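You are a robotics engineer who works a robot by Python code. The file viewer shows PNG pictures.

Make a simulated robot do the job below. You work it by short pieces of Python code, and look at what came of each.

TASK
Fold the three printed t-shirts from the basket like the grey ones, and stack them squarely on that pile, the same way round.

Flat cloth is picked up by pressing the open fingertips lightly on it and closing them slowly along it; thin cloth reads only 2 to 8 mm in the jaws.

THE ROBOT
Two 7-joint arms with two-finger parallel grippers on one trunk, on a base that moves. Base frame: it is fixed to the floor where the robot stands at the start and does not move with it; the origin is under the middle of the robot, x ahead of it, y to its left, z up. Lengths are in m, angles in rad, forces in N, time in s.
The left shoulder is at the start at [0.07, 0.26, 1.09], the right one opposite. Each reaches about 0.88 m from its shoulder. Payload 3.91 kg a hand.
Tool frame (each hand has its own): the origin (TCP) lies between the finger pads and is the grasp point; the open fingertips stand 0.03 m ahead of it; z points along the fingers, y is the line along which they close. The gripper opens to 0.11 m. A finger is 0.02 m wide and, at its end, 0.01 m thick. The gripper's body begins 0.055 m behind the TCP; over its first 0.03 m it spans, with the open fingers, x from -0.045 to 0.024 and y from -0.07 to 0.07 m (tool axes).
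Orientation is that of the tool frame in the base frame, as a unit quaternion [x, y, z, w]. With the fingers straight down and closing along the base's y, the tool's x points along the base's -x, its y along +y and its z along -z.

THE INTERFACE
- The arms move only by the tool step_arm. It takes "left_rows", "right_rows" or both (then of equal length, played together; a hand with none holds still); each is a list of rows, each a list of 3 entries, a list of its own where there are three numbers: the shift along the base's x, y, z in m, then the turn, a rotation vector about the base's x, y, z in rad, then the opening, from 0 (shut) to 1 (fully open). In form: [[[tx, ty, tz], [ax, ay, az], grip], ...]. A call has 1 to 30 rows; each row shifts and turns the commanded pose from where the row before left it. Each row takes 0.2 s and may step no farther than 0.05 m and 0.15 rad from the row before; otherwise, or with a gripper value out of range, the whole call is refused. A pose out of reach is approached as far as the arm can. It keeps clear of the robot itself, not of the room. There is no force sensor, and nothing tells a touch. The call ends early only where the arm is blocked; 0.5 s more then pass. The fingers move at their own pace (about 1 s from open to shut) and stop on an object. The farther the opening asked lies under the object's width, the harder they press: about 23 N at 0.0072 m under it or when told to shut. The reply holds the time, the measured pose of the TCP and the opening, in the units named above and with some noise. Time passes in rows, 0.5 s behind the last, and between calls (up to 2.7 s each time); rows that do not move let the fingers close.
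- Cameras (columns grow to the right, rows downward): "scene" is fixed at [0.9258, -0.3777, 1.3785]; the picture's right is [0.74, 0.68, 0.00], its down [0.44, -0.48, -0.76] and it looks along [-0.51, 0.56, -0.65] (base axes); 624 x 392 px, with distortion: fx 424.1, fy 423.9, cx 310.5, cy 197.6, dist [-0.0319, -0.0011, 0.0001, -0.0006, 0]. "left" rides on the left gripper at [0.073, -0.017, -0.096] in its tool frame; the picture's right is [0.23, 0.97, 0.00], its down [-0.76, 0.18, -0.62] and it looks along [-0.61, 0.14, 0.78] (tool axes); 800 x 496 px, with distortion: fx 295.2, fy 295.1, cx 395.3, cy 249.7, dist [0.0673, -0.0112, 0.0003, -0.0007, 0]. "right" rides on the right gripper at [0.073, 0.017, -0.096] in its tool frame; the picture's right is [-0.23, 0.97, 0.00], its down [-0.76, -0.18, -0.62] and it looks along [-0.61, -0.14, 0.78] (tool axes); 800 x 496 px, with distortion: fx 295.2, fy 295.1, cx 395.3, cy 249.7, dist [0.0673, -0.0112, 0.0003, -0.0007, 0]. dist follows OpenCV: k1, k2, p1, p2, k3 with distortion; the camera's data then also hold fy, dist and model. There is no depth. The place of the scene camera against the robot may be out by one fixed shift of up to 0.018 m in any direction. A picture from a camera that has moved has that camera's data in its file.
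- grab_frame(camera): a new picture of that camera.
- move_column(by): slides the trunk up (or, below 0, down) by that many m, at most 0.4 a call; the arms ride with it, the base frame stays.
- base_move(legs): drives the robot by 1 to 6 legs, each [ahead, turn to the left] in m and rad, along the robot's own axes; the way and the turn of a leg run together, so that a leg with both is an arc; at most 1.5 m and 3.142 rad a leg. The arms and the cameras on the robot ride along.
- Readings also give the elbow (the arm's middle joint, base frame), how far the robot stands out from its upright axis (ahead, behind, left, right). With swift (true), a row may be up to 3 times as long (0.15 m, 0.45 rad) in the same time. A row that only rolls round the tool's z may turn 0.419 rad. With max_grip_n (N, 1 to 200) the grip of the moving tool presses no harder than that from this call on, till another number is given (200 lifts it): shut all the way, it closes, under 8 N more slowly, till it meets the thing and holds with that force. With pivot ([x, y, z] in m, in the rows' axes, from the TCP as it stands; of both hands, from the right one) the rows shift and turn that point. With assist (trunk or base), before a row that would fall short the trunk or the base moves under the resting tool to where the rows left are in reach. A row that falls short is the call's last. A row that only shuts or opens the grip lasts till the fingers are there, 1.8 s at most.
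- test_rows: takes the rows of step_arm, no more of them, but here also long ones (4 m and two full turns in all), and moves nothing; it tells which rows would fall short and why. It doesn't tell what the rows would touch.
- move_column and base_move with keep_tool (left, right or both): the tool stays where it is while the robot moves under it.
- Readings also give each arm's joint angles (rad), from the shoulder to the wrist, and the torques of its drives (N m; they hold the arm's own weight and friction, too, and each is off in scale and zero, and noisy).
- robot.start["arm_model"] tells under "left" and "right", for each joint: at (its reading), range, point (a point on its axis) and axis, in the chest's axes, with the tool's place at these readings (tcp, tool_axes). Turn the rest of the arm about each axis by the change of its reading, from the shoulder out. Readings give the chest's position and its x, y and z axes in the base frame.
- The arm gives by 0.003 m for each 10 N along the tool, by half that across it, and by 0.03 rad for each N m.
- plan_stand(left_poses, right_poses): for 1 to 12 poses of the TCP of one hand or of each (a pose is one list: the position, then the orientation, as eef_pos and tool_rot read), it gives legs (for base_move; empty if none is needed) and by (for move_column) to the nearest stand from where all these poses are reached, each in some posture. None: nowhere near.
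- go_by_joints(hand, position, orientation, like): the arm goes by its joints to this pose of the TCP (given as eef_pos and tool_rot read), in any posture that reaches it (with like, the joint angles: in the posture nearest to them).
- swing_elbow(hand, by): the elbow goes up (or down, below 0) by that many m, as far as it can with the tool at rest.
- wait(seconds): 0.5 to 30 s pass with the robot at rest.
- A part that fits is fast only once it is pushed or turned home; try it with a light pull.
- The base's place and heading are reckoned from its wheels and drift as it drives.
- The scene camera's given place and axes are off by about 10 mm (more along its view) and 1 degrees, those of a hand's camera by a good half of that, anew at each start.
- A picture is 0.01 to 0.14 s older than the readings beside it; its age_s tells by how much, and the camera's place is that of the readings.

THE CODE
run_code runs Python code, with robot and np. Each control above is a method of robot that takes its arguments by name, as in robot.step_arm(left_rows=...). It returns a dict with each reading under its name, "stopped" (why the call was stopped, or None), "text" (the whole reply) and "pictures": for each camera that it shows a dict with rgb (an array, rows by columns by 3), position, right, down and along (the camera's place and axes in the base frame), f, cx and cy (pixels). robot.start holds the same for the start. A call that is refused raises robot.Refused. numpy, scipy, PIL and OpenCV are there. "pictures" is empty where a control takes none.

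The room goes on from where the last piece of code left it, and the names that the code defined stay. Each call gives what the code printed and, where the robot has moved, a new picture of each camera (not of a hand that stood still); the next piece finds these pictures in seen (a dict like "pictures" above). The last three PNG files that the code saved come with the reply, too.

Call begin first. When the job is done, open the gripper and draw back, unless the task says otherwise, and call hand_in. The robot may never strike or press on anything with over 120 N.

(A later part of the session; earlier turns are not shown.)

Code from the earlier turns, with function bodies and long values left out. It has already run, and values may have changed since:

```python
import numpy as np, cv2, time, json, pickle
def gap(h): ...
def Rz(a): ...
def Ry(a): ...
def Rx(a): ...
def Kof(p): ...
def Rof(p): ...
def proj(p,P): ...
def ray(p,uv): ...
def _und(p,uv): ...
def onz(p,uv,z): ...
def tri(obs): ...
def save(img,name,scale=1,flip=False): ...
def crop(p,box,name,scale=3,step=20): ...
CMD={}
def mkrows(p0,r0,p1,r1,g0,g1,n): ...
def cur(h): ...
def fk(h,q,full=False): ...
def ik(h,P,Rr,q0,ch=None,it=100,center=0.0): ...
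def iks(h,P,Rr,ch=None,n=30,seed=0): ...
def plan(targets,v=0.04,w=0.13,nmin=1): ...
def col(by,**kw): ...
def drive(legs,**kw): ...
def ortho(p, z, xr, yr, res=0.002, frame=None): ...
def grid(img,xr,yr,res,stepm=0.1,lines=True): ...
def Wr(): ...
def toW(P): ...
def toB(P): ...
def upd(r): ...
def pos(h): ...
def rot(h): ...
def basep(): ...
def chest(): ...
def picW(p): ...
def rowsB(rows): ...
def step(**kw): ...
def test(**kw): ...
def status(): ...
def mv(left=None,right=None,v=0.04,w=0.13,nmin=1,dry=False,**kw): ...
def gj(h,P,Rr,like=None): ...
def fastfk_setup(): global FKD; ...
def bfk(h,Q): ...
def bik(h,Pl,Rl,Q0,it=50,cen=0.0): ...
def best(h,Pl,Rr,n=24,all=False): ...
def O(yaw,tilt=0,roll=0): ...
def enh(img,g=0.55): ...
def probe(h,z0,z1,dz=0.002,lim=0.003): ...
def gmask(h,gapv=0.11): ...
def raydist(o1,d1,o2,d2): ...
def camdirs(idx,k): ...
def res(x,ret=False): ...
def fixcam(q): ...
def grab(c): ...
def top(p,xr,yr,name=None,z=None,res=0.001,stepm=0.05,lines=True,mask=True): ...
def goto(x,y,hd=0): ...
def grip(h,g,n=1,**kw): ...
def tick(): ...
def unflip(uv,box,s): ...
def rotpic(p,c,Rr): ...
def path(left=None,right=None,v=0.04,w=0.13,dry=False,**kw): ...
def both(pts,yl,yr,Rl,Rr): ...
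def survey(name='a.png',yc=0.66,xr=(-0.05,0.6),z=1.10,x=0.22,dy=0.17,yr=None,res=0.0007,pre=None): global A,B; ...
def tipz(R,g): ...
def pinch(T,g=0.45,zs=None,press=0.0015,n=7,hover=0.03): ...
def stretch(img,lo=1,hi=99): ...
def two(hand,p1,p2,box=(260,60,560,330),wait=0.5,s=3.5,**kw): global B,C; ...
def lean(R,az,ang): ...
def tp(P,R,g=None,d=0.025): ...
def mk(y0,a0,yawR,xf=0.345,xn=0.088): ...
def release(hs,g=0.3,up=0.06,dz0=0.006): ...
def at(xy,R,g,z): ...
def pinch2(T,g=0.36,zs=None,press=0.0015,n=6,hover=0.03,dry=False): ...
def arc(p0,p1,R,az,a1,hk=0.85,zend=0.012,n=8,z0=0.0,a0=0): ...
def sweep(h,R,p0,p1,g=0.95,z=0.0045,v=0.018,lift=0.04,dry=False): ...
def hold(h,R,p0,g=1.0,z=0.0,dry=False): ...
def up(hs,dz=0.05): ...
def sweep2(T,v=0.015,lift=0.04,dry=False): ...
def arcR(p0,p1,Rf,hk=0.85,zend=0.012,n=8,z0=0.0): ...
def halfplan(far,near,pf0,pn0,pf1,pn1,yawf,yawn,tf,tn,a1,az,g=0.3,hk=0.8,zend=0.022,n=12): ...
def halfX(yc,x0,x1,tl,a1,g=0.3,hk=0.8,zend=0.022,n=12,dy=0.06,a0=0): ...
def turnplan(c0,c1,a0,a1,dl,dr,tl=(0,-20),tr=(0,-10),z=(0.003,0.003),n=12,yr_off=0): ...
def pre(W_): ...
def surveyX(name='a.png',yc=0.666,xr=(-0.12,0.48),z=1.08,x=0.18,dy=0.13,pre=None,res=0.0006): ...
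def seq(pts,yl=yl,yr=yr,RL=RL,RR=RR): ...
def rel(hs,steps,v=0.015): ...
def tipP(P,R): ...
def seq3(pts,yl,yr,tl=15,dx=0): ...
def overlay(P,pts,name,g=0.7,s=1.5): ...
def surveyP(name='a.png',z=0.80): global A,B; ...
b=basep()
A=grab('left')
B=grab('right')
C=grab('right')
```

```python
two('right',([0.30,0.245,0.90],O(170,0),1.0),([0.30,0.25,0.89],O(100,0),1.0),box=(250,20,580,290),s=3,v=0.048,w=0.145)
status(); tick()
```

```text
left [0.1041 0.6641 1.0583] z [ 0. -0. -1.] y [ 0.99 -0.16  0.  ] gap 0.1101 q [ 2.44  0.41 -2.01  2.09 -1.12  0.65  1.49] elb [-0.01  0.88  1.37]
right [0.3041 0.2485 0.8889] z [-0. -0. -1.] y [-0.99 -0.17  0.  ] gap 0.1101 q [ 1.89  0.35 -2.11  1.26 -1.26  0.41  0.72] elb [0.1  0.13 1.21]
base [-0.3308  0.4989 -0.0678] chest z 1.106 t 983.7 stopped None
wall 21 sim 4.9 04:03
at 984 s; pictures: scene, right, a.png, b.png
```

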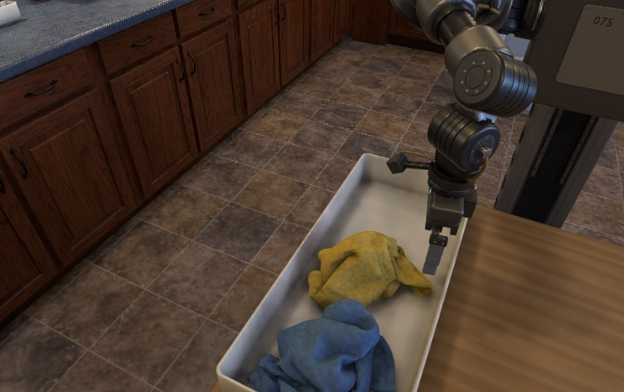

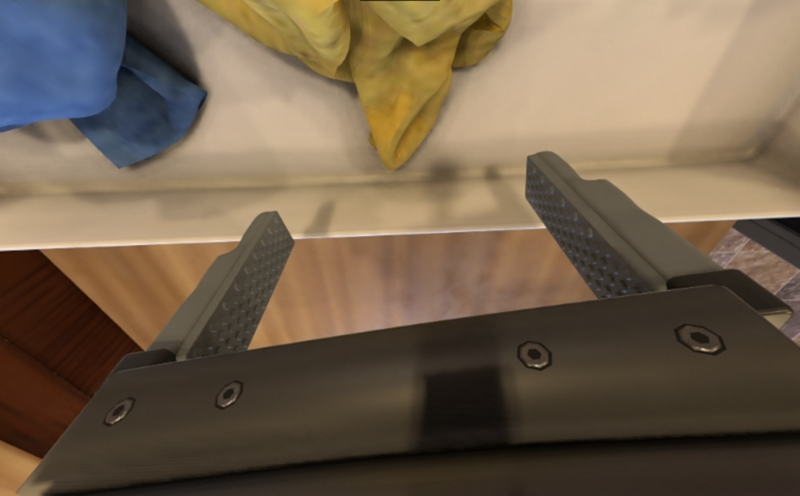

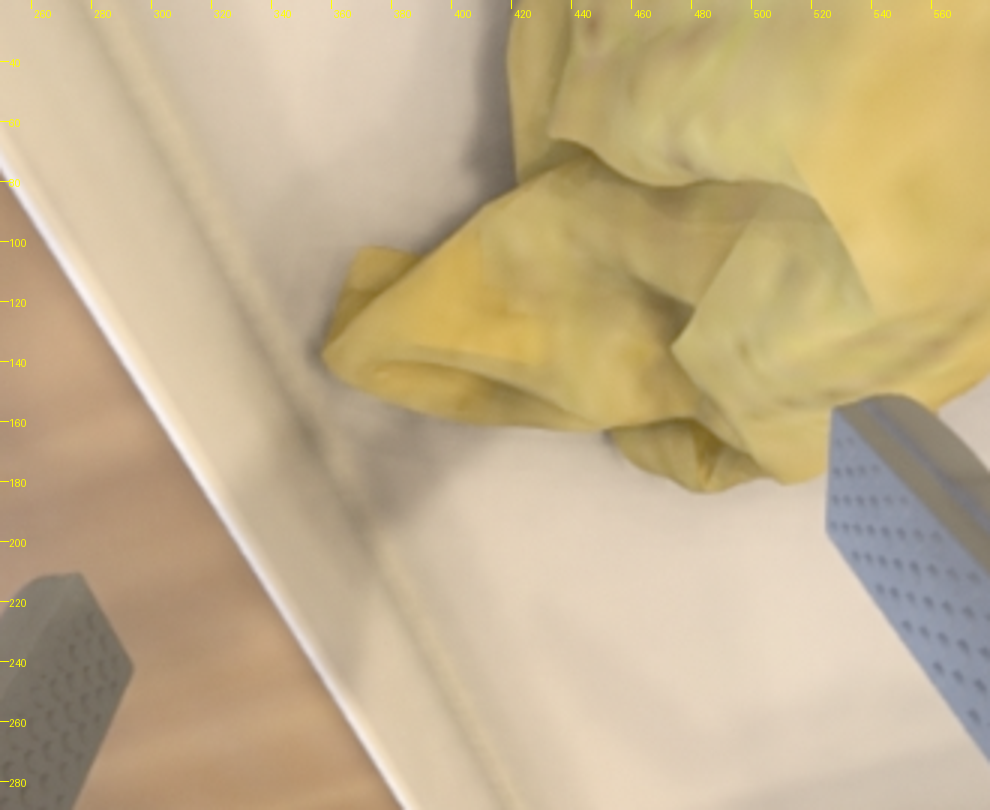

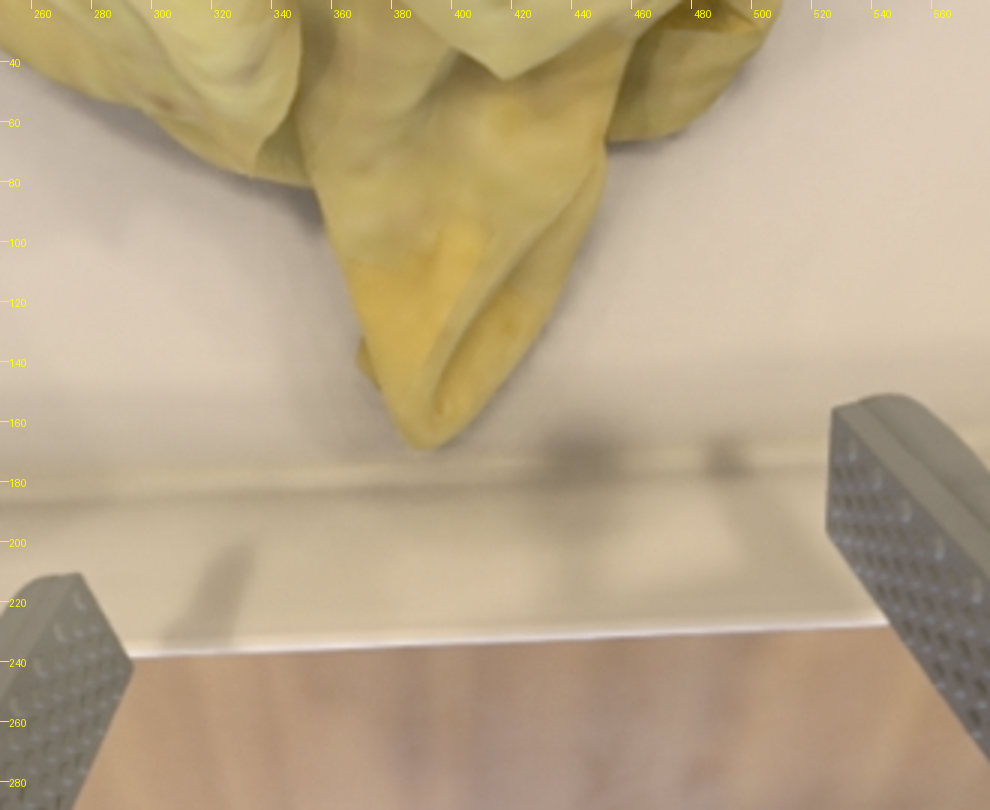

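```python
print(tri([(B,(357,137)),(C,(391,169))]), tri([(B,(377,145)),(C,(397,155))]), tri([(B,(433,66)),(C,(333,77))]))
R=O(90,0)
path(right=[(tipP((0.306,0.25,0.81),R),R,0.62),(tipP((0.306,0.25,0.754),R),R,0.62)],v=[0.04,0.015])
grip('right',0.0,n=6)
path(right=[(tipP((0.30,0.24,0.85),R),R)],v=0.025)
status(); tick()
```

```text
(array([0.3104, 0.2723, 0.7614]), [0.0005, 0.0005]) (array([0.3042, 0.2571, 0.7761]), [0.0007, 0.0007]) (array([0.336 , 0.206 , 0.7931]), [0.0008, 0.0008])
gap [0.0043]
left [0.104  0.664  1.0584] z [ 0. -0. -1.] y [ 0.99 -0.16  0.  ] gap 0.1101 q [ 2.44  0.41 -2.01  2.09 -1.12  0.65  1.49] elb [-0.01  0.88  1.37]
right [0.3045 0.2401 0.8792] z [ 0. -0. -1.] y [-1. -0. -0.] gap 0.0043 q [ 1.85  0.38 -2.08  1.25 -1.27  0.37  0.86] elb [0.1  0.13 1.19]
base [-0.3308  0.4989 -0.0678] chest z 1.1071 t 990.8 stopped None
wall 58 sim 7.1 04:04
at 991 s; pictures: scene, right
```

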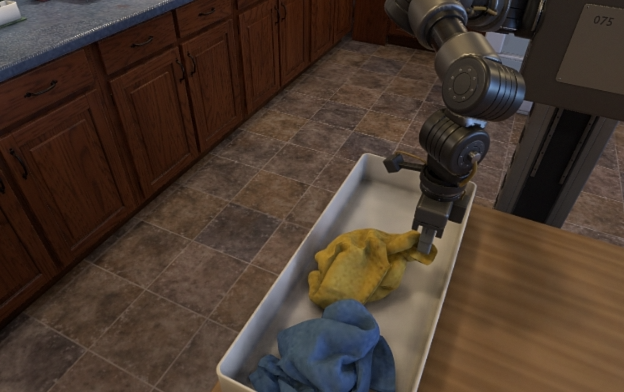

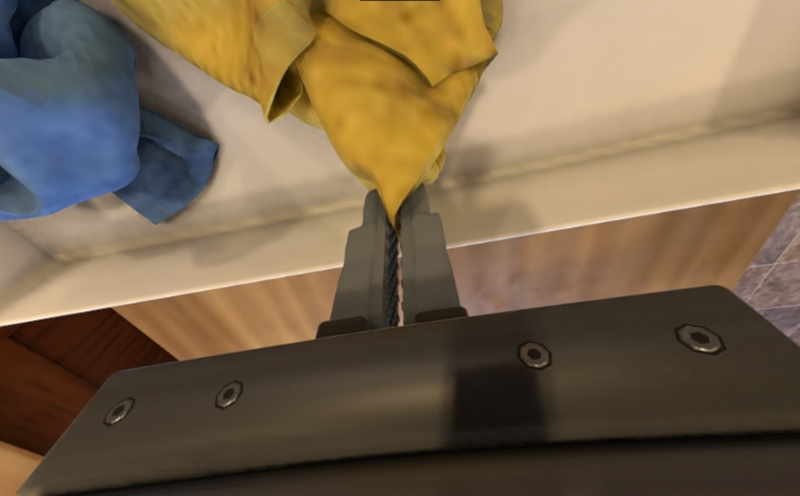

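```python
path(right=[(tipP((0.27,0.20,1.08),R),R)],v=0.03)
col(0.26); CMD.clear()
path(right=[(tipP((0.20,0.22,1.39),R),R),(tipP((0.17,0.42,1.39),R),R)],left=[([0.12,0.75,1.3],O(-100,20),1.0),([0.15,0.80,1.22],O(-95,50),1.0)],v=0.03)
upd(robot.wait(seconds=1.0))
S_=grab('scene'); A=grab('left'); save(enh(A['rgb'],0.7),'a.png',1.5,True)
status(); tick()
```

```text
left [0.1504 0.801  1.2198] z [-0.07 -0.76 -0.64] y [ 1.   -0.09 -0.  ] gap 0.1101 q [ 2.05  1.12 -2.14  1.86 -0.71  0.81  0.95] elb [-0.08  1.09  1.44]
right [0.1689 0.4224 1.4226] z [ 0. -0. -1.] y [-1. -0. -0.] gap 0.0043 q [ 2.53  0.05 -2.09  1.47 -1.26  0.99  1.31] elb [-0.02  0.25  1.67]
base [-0.3308  0.4989 -0.0678] chest z 1.3652 t 1001.2 stopped None
wall 89 sim 10.4 04:06
at 1001 s; pictures: scene, right, left, a.png
```

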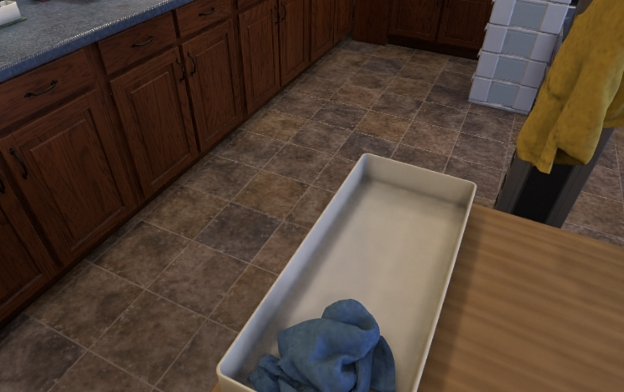

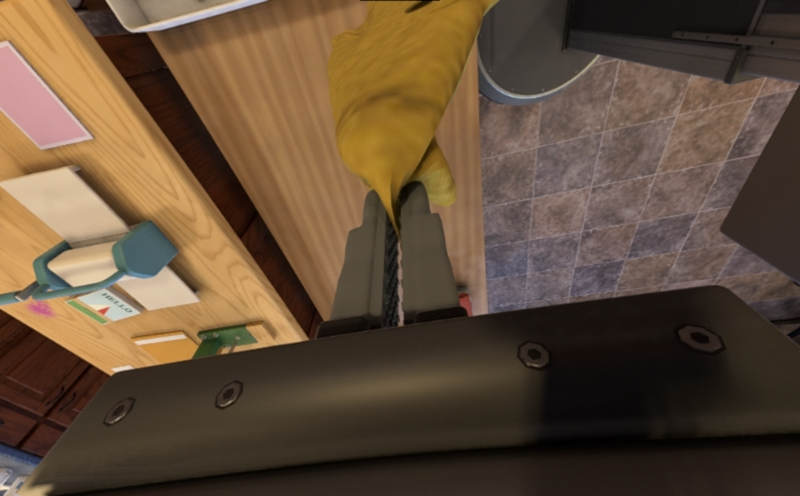

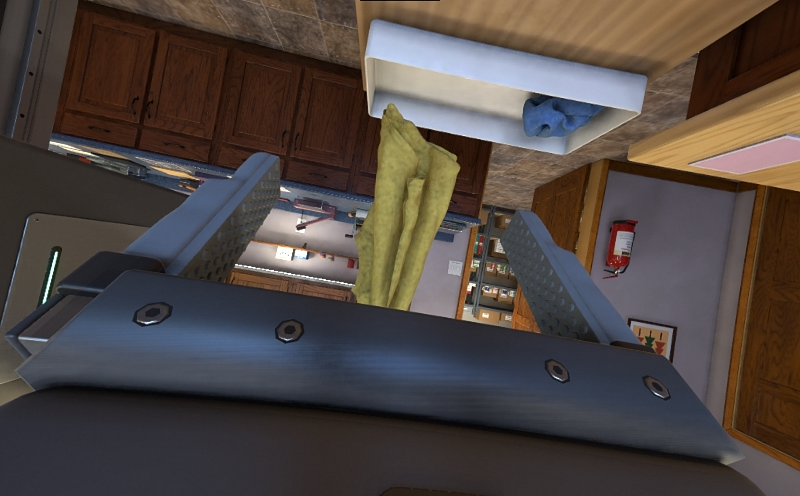

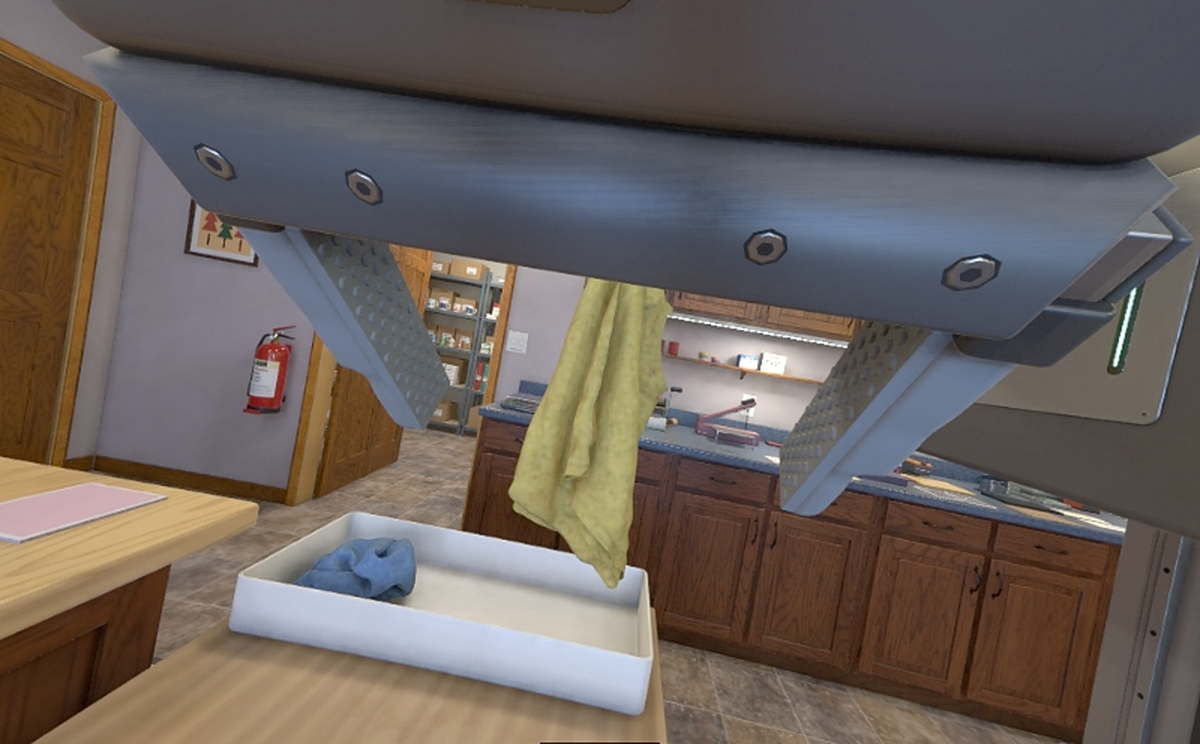

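```python
def spin(hand,cam,yaws,box=(290,10,520,320),name='a.png',s=2.2,wait=0.6,tilt=0,g=0.7):
    global SP
    SP=[];ims=[]
    for y in yaws:
        Rn=O(y,tilt); c=cur(hand); tip=c[0]+c[1].as_matrix()[:,2]*0.03
        if (Rn*c[1].inv()).magnitude()>0.02: path(**{hand:[(tipP(tip,Rn),Rn)]},w=0.145)
        upd(robot.wait(seconds=wait)); P=grab(cam); SP.append(P)
        ims.append(cv2.resize(enh(P['rgb'],g)[box[1]:box[3],box[0]:box[2]][::-1,::-1],None,fx=s,fy=s,interpolation=cv2.INTER_CUBIC))
    save(np.concatenate(ims,1),name)
path(left=[([0.17,0.86,1.33],O(-100,48),1.0)],v=0.048)
spin('right','left',[90,170,250])
status(); tick()
```

```text
left [0.1689 0.8615 1.3315] z [-0.13 -0.73 -0.67] y [ 0.99 -0.17 -0.  ] gap 0.1101 q [ 2.31  0.99 -2.21  1.54 -1.13  1.15  0.6 ] elb [-0.07  1.06  1.5 ]
right [0.1704 0.4206 1.4231] z [-0. -0. -1.] y [ 0.94 -0.34 -0.  ] gap 0.0038 q [ 2.62  0.02 -2.28  1.53 -0.96  1.08 -1.33] elb [-0.05  0.25  1.68]
base [-0.3308  0.4989 -0.0678] chest z 1.3667 t 1013.1 stopped None
wall 82 sim 11.9 04:07
at 1013 s; pictures: scene, right, left, a.png
```

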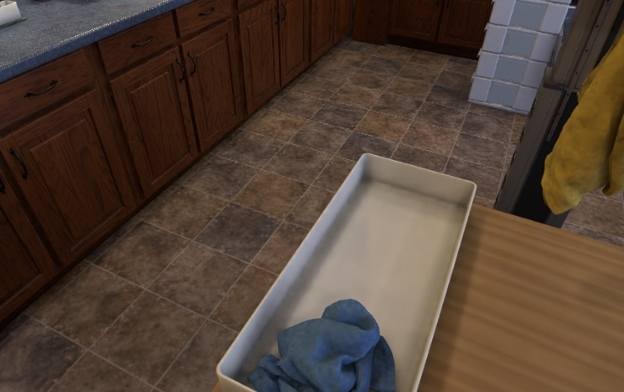

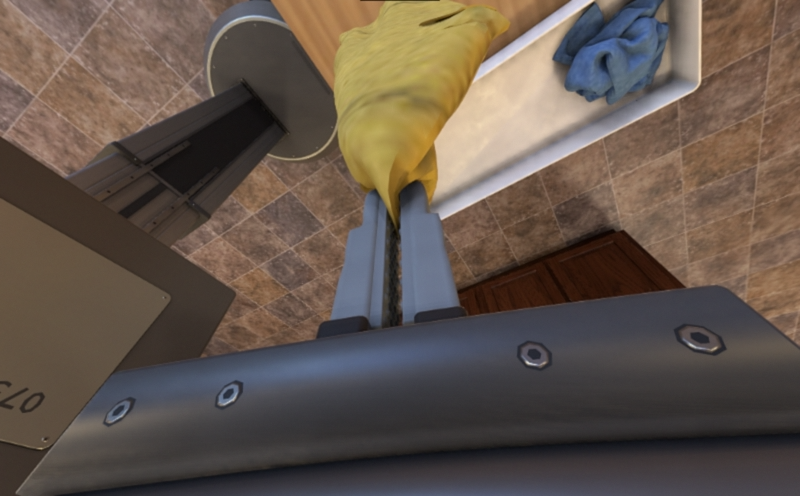

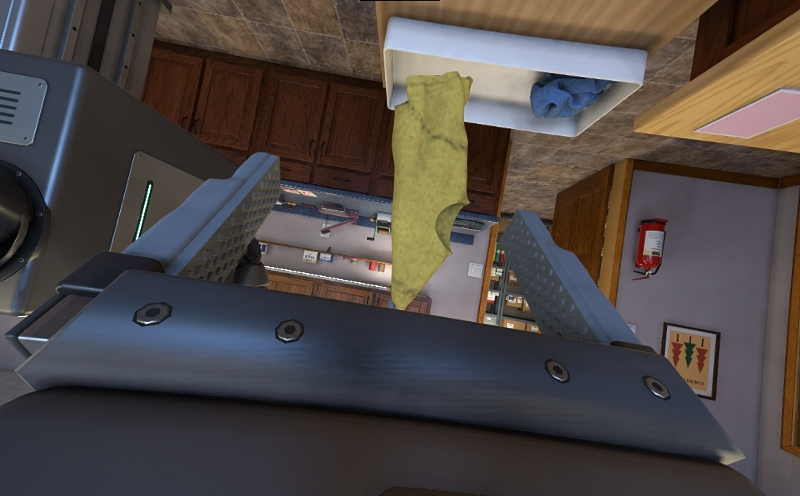

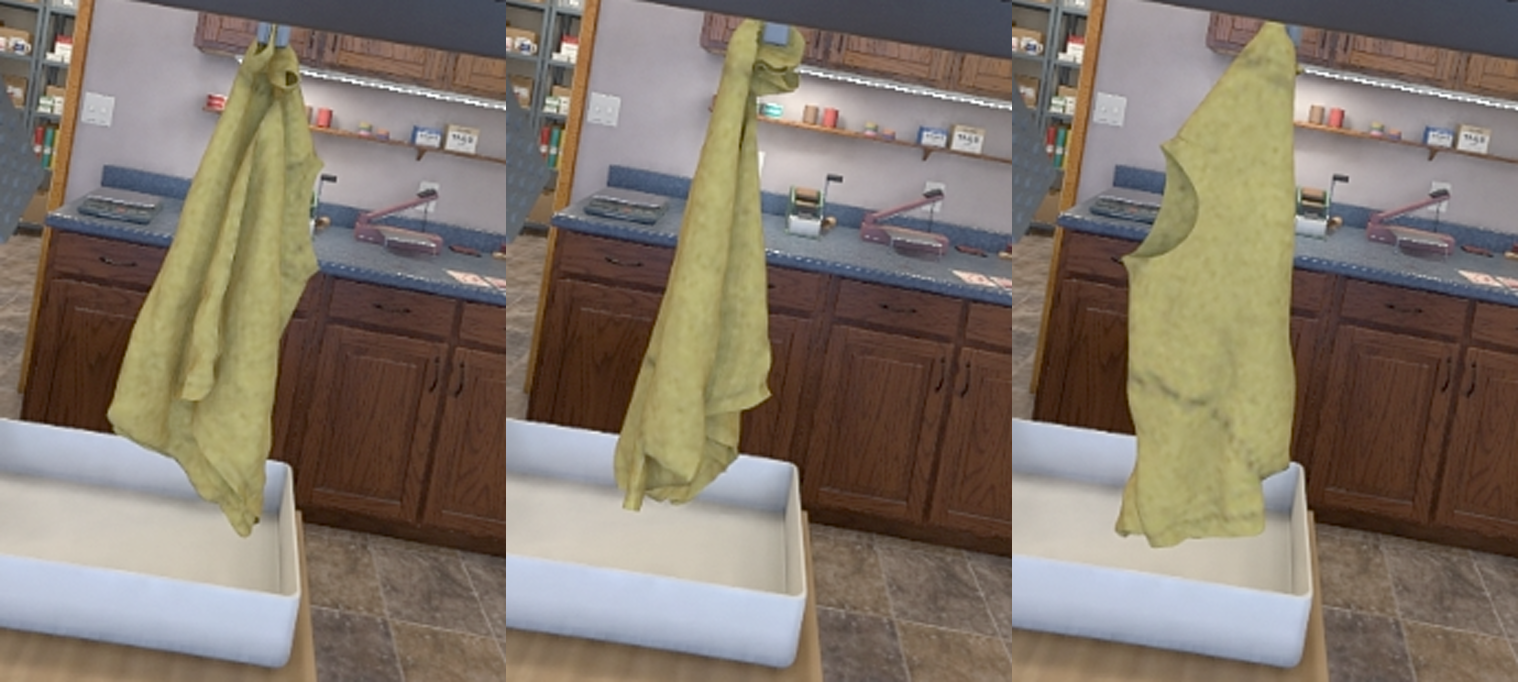

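```python
c=cur('right'); tip=c[0]+c[1].as_matrix()[:,2]*0.03
path(right=[(tipP(tip,O(315,0)),O(315,0))],w=0.1)
two('left',([0.24,0.68,1.16],O(-115,55),1.0),([0.08,0.68,1.16],O(-75,55),1.0),box=(270,20,540,320),s=3.2,wait=1.5,v=0.048)
status(); tick()
```

```text
left [0.0801 0.6785 1.1611] z [ 0.21 -0.79 -0.58] y [ 0.97  0.26 -0.  ] gap 0.1101 q [ 1.55  1.17 -1.78  2.39 -0.47 -0.02  1.36] elb [-0.08  1.09  1.36]
right [0.1703 0.4203 1.4228] z [-0. -0. -1.] y [ 0.71  0.71 -0.  ] gap 0.0037 q [ 2.62  0.02 -2.28  1.53 -0.96  1.08 -2.47] elb [-0.05  0.25  1.69]
base [-0.3308  0.4989 -0.0678] chest z 1.3669 t 1025.5 stopped None
wall 99 sim 12.4 04:09
at 1026 s; pictures: scene, right, left, a.png, b.png
```

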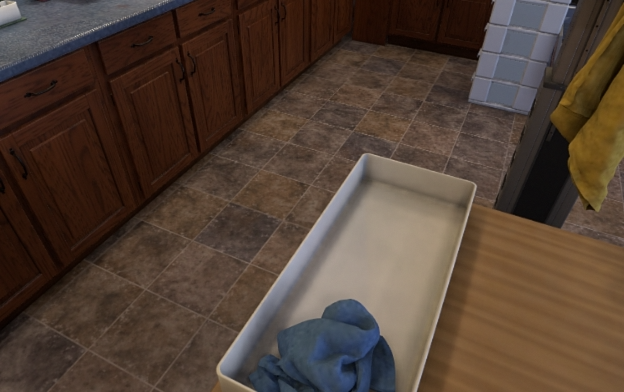

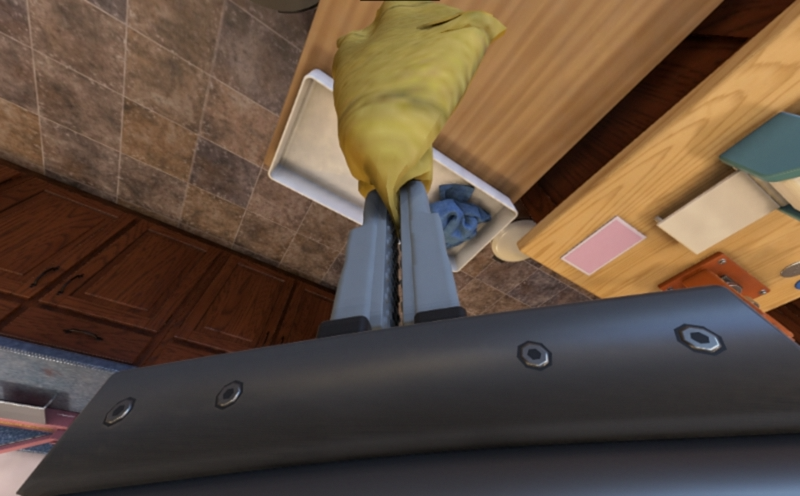

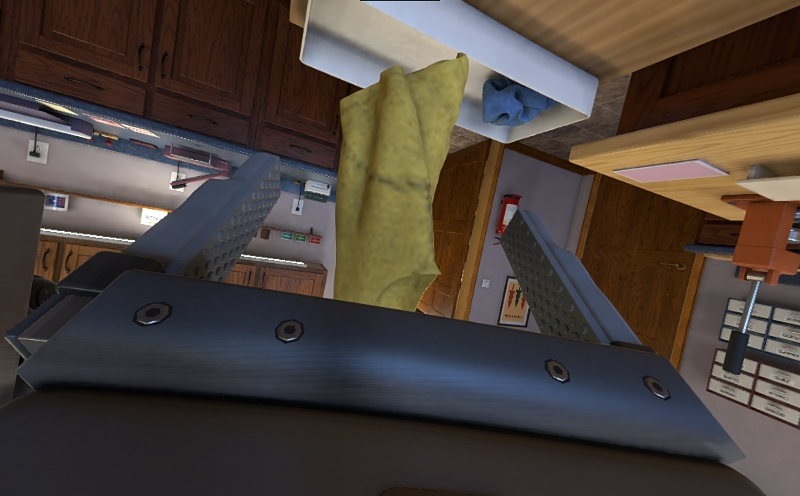

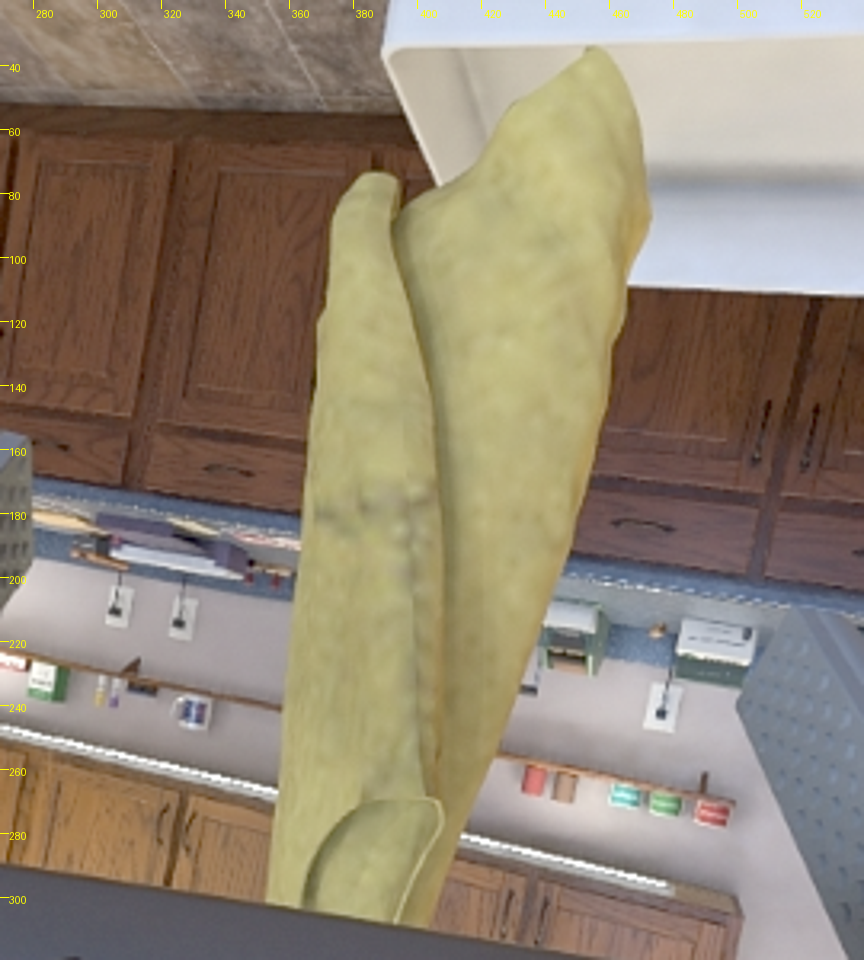

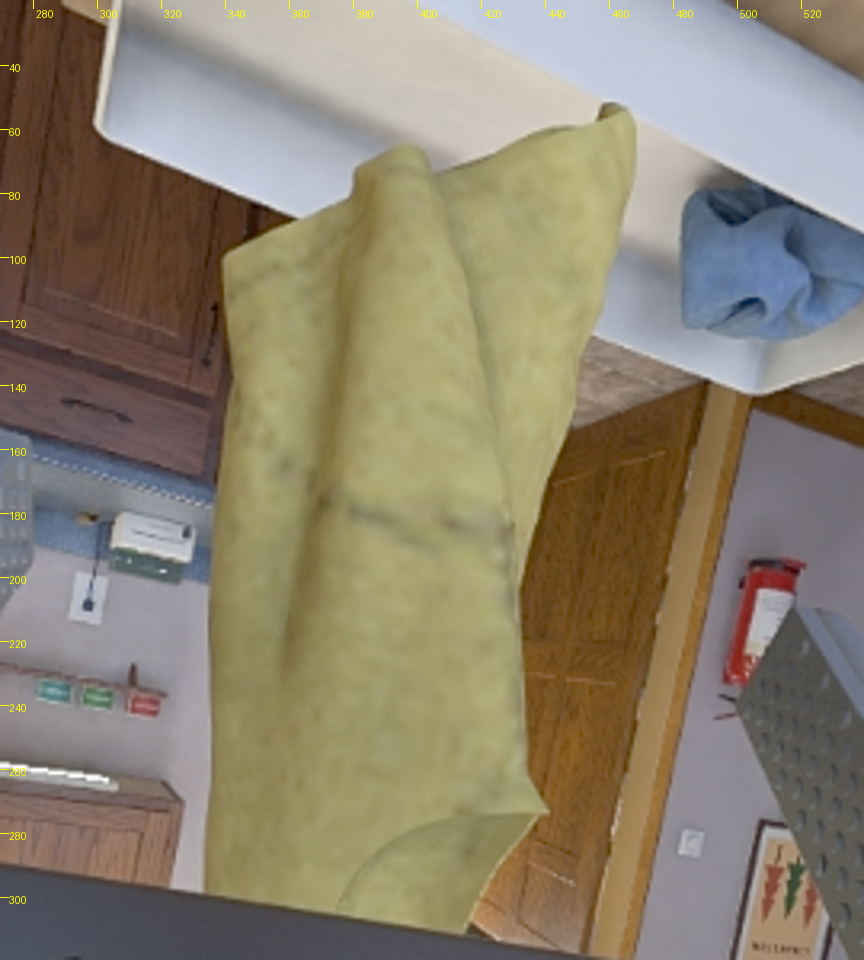

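```python
print('collar tip',tri([(B,(404,270)),(C,(440,274))]))
print('armhole top',tri([(B,(397,177)),(C,(429,186))]))
print('armhole front',tri([(B,(368,182)),(C,(385,181))]))
print('cuff',tri([(B,(387,74)),(C,(398,66))]))
print('hem low',tri([(B,(455,35)),(C,(463,53))]))
print('neck front',tri([(B,(365,296)),(C,(378,298))]))
```

```text
collar tip (array([0.2024, 0.515 , 1.1918]), [0.0002, 0.0002])
armhole top (array([0.1738, 0.5052, 1.1015]), [0.0001, 0.0001])
armhole front (array([0.1322, 0.4821, 1.1054]), [0.0012, 0.0012])
cuff (array([0.1269, 0.4707, 0.982 ]), [0.0001, 0.0001])
hem low (array([0.1974, 0.4757, 0.9444]), [0.0008, 0.0008])
neck front (array([0.152 , 0.4761, 1.2351]), [0.0013, 0.0013])
at 1026 s; pictures: none, as the robot has not moved
```

```python
def airgrip_plan(P,yaw,tilt,depth=0.022,back=0.07,g=0.75,roll=0):
    R=O(yaw,tilt,roll); z=R.as_matrix()[:,2]; P=np.array(P,float)
    return [(tipP(P-z*back,R),R,g),(tipP(P+z*depth,R),R,g)]
Wp=airgrip_plan((0.172,0.503,1.098),-130,72)
if path(left=[([0.22,0.68,1.16],O(-120,60),1.0)]+Wp,dry=True):
    path(left=[([0.22,0.68,1.16],O(-120,60),1.0)]+Wp[:1],v=0.04)
    A=grab('left'); save(enh(A['rgb'],0.7),'a.png',1.2,True)
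    path(left=Wp[1:],v=0.02)
status(); tick()
```

```text
13 rows; every row is in reach
left [0.1782 0.5085 1.1011] z [-0.61 -0.73 -0.31] y [ 0.77 -0.64  0.  ] gap 0.083 q [ 1.43  0.29 -1.84  1.18 -0.66  1.18  0.6 ] elb [0.11 0.83 1.31]
right [0.1706 0.419  1.423 ] z [-0. -0. -1.] y [ 0.71  0.71 -0.  ] gap 0.0037 q [ 2.62  0.02 -2.28  1.53 -0.96  1.08 -2.47] elb [-0.05  0.25  1.69]
base [-0.3308  0.4989 -0.0678] chest z 1.3671 t 1031.2 stopped None
wall 51 sim 5.7 04:10
at 1031 s; pictures: scene, left, a.png
```

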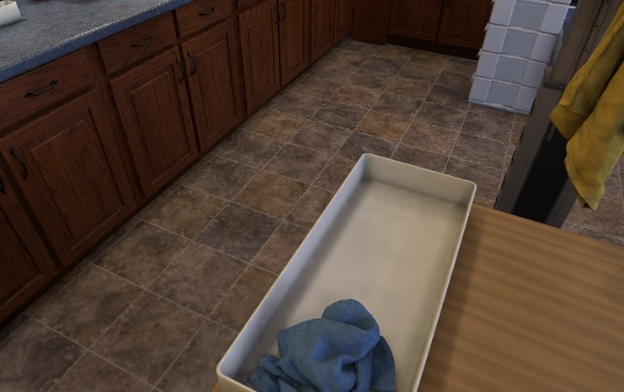

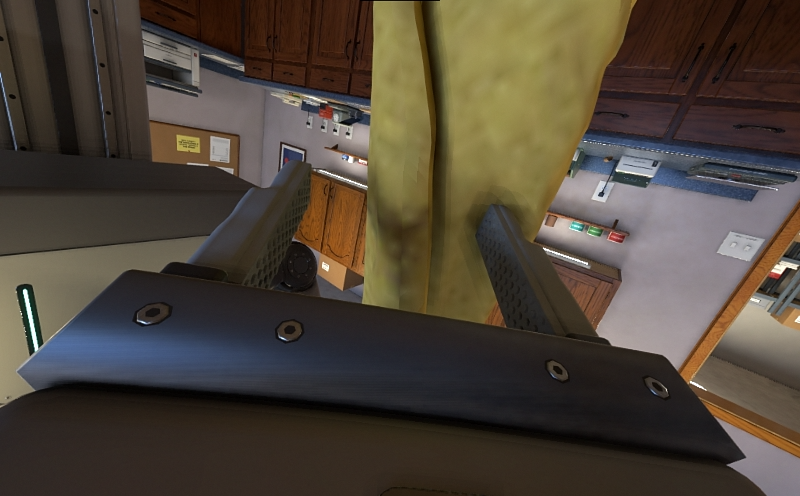

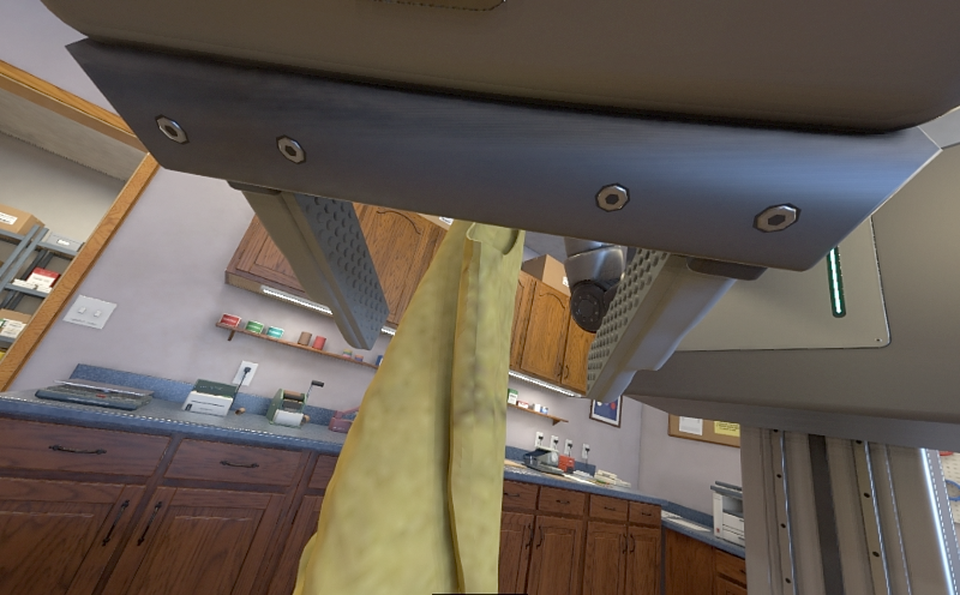

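```python
Wq=airgrip_plan((0.172,0.503,1.098),-130,72,depth=0.02,back=0.0,g=0.42)
path(left=[(Wq[0][0],None,0.75),Wq[0],Wq[0],Wq[1]],v=0.015)
A=grab('left'); save(enh(A['rgb'],0.7),'a.png',1.2,True)
grip('left',0.0,n=4)
status(); tick()
```

```text
gap [0.003]
left [0.1798 0.5108 1.1023] z [-0.61 -0.73 -0.31] y [ 0.77 -0.64  0.  ] gap 0.003 q [ 1.43  0.28 -1.85  1.18 -0.67  1.18  0.59] elb [0.11 0.83 1.31]
right [0.1692 0.4197 1.4212] z [-0. -0. -1.] y [ 0.71  0.71 -0.  ] gap 0.0037 q [ 2.62  0.02 -2.28  1.53 -0.96  1.08 -2.47] elb [-0.05  0.25  1.69]
base [-0.3308  0.4989 -0.0678] chest z 1.3666 t 1041.3 stopped None
wall 51 sim 10.1 04:10
at 1041 s; pictures: scene, left, a.png
```

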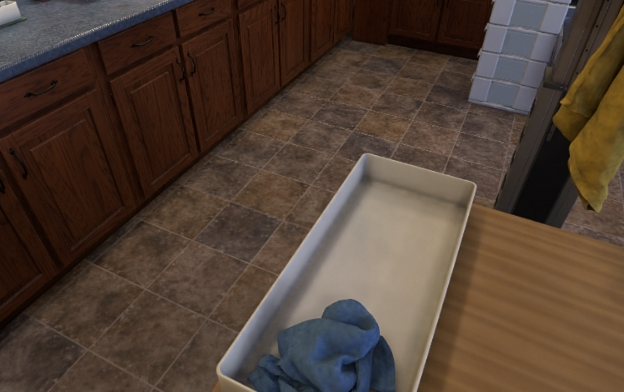

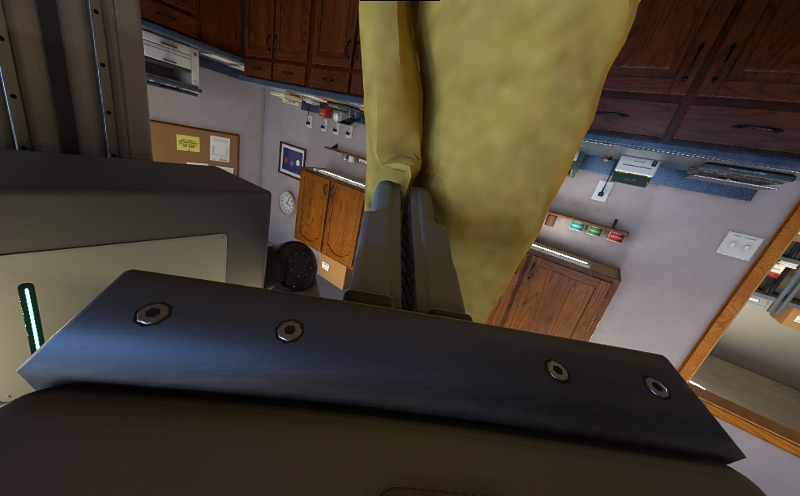

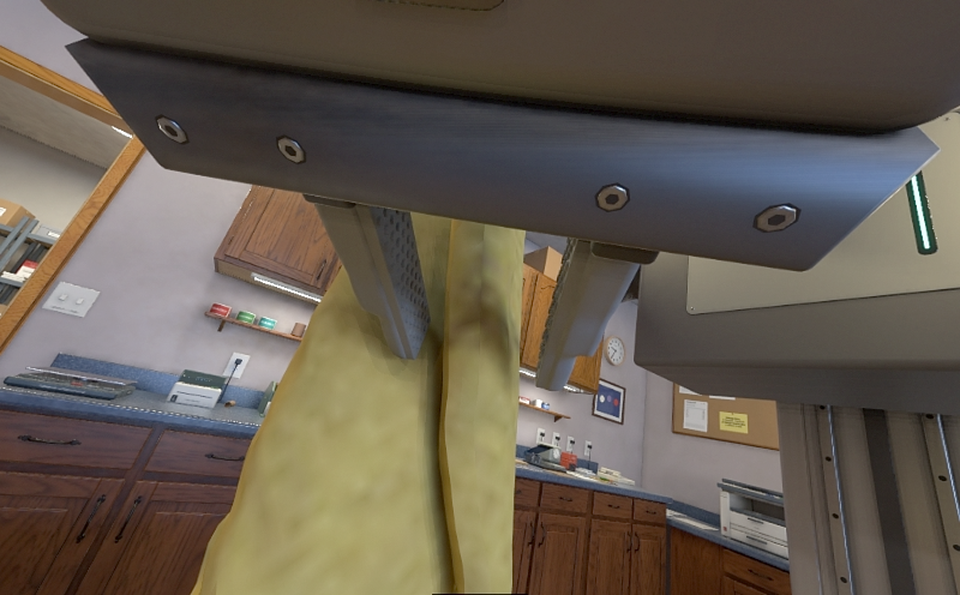

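```python
def W2(P,R): return (tipP(P,R),R)
Lw=[W2((0.165,0.58,1.14),O(-110,55)),W2((0.17,0.635,1.22),O(-95,35)),W2((0.17,0.66,1.295),O(-90,20))]
Rw=[W2((0.17,0.40,1.36),O(320,0)),W2((0.17,0.38,1.32),O(325,0)),W2((0.17,0.372,1.28),O(330,0))]
if path(left=Lw,right=Rw,dry=True): path(left=Lw,right=Rw,v=0.025,w=0.1)
upd(robot.wait(seconds=0.5))
status(); tick()
```

```text
11 rows; every row is in reach
left [0.1701 0.6687 1.3245] z [ 0.   -0.34 -0.94] y [ 1. -0.  0.] gap 0.003 q [ 2.15  0.63 -1.72  1.86 -1.24  0.6   1.39] elb [0.02 0.96 1.53]
right [0.1697 0.3723 1.312 ] z [-0. -0. -1.] y [ 0.5   0.87 -0.  ] gap 0.0037 q [ 2.49  0.17 -2.31  1.82 -0.83  0.76 -2.6 ] elb [-0.01  0.2   1.65]
base [-0.3308  0.4989 -0.0678] chest z 1.3642 t 1045.2 stopped None
wall 33 sim 3.9 04:11
at 1045 s; pictures: scene, right, left
```

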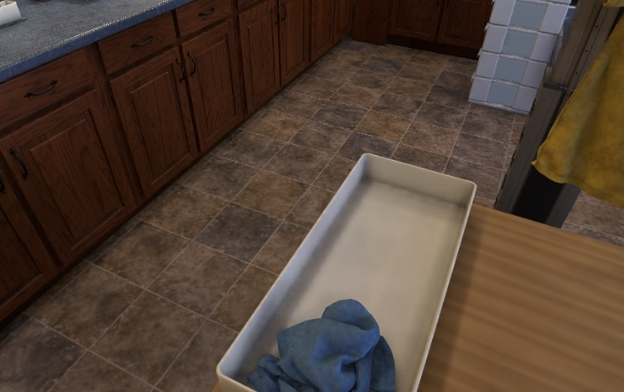

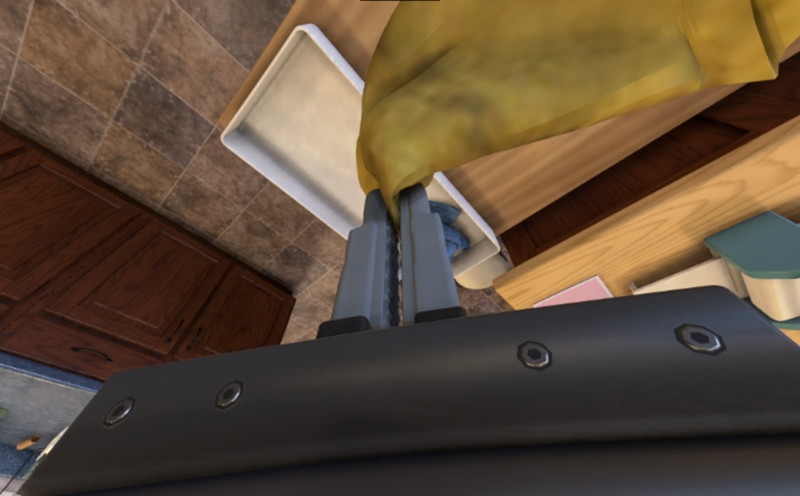

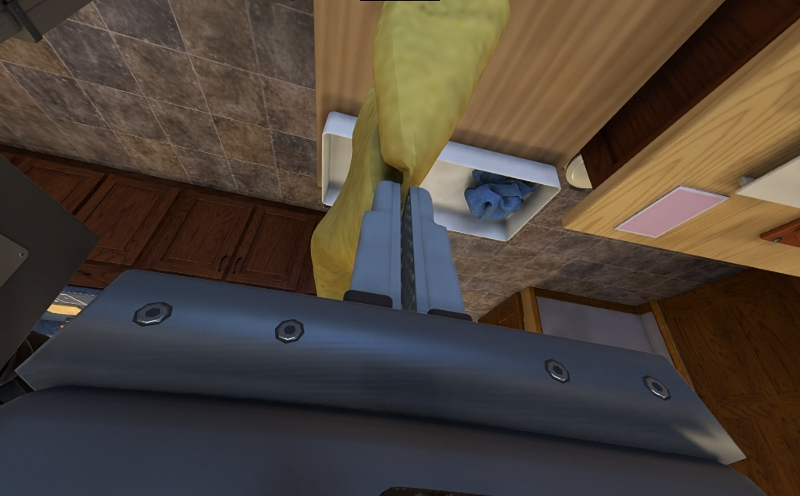

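```python
Lw=[W2((0.13,0.44,1.255),O(-90,20))]; Rw=[W2((0.13,0.148,1.24),O(330,0))]
if path(left=Lw,right=Rw,dry=True): path(left=Lw,right=Rw,v=0.025,w=0.1)
upd(robot.wait(seconds=0.8)); S_=grab('scene'); crop(enh(S_['rgb'],0.7),(380,0,624,260),'a.png',4)
status(); tick()
```

```text
6 rows; right hand would fall short: row 6 (row 6: joint 3, 7 at its end (1 is at the shoulder); short by 0.007 m and 0.0 rad; another posture of the arm reaches the last pose; with assist the robot looks for a place from which the rows are in reach)
left [0.1688 0.6706 1.3236] z [ 0.   -0.34 -0.94] y [ 1. -0.  0.] gap 0.003 q [ 2.15  0.63 -1.72  1.86 -1.24  0.6   1.39] elb [0.02 0.96 1.53]
right [0.17   0.3729 1.3119] z [-0. -0. -1.] y [ 0.5   0.87 -0.  ] gap 0.0037 q [ 2.49  0.17 -2.31  1.82 -0.83  0.76 -2.6 ] elb [-0.01  0.2   1.65]
base [-0.3308  0.4989 -0.0678] chest z 1.3649 t 1048.0 stopped None
wall 23 sim 2.8 04:11
at 1048 s; pictures: scene, a.png
```

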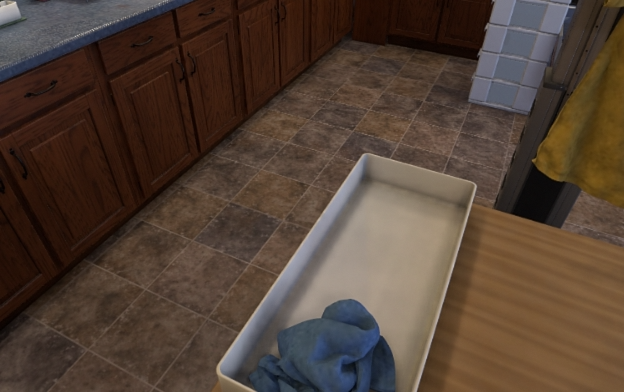

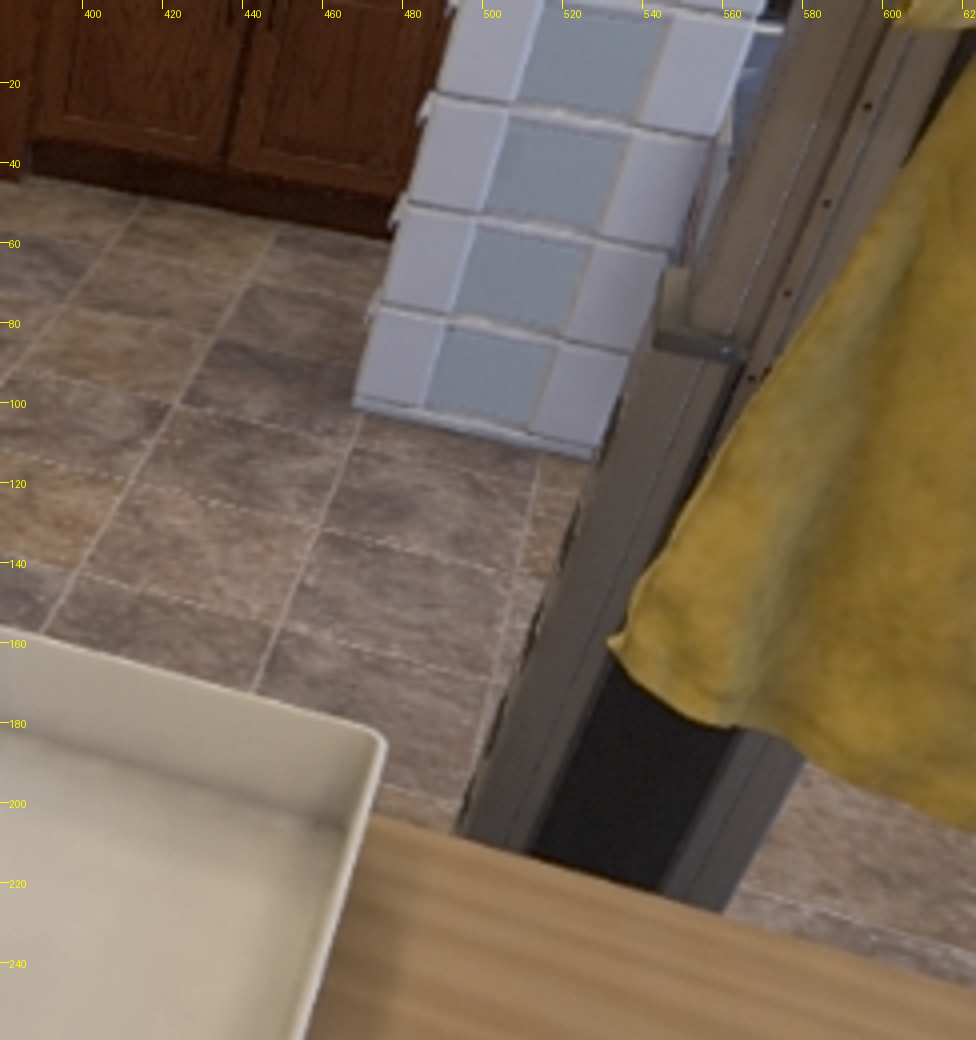

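```python
Lw=[W2((0.13,0.45,1.255),O(-90,20))]; Rw=[W2((0.13,0.158,1.24),O(300,0))]
if path(left=Lw,right=Rw,dry=True): path(left=Lw,right=Rw,v=0.025,w=0.1)
upd(robot.wait(seconds=0.8)); S_=grab('scene'); crop(enh(S_['rgb'],0.7),(380,0,624,260),'a.png',4)
status(); tick()
```

```text
6 rows; every row is in reach
left [0.13   0.4582 1.2853] z [-0.   -0.34 -0.94] y [ 1. -0. -0.] gap 0.003 q [ 2.03  0.16 -1.62  1.81 -1.11  0.39  1.81] elb [0.09 0.79 1.53]
right [0.1281 0.1573 1.2719] z [-0.  0. -1.] y [ 0.87  0.5  -0.  ] gap 0.0037 q [ 2.46  0.75 -2.29  2.05 -1.24  0.52 -2.51] elb [-0.05 -0.    1.58]
base [-0.3308  0.4989 -0.0678] chest z 1.3663 t 1052.0 stopped None
wall 28 sim 4.0 04:12
at 1052 s; pictures: scene, right, left, a.png
```

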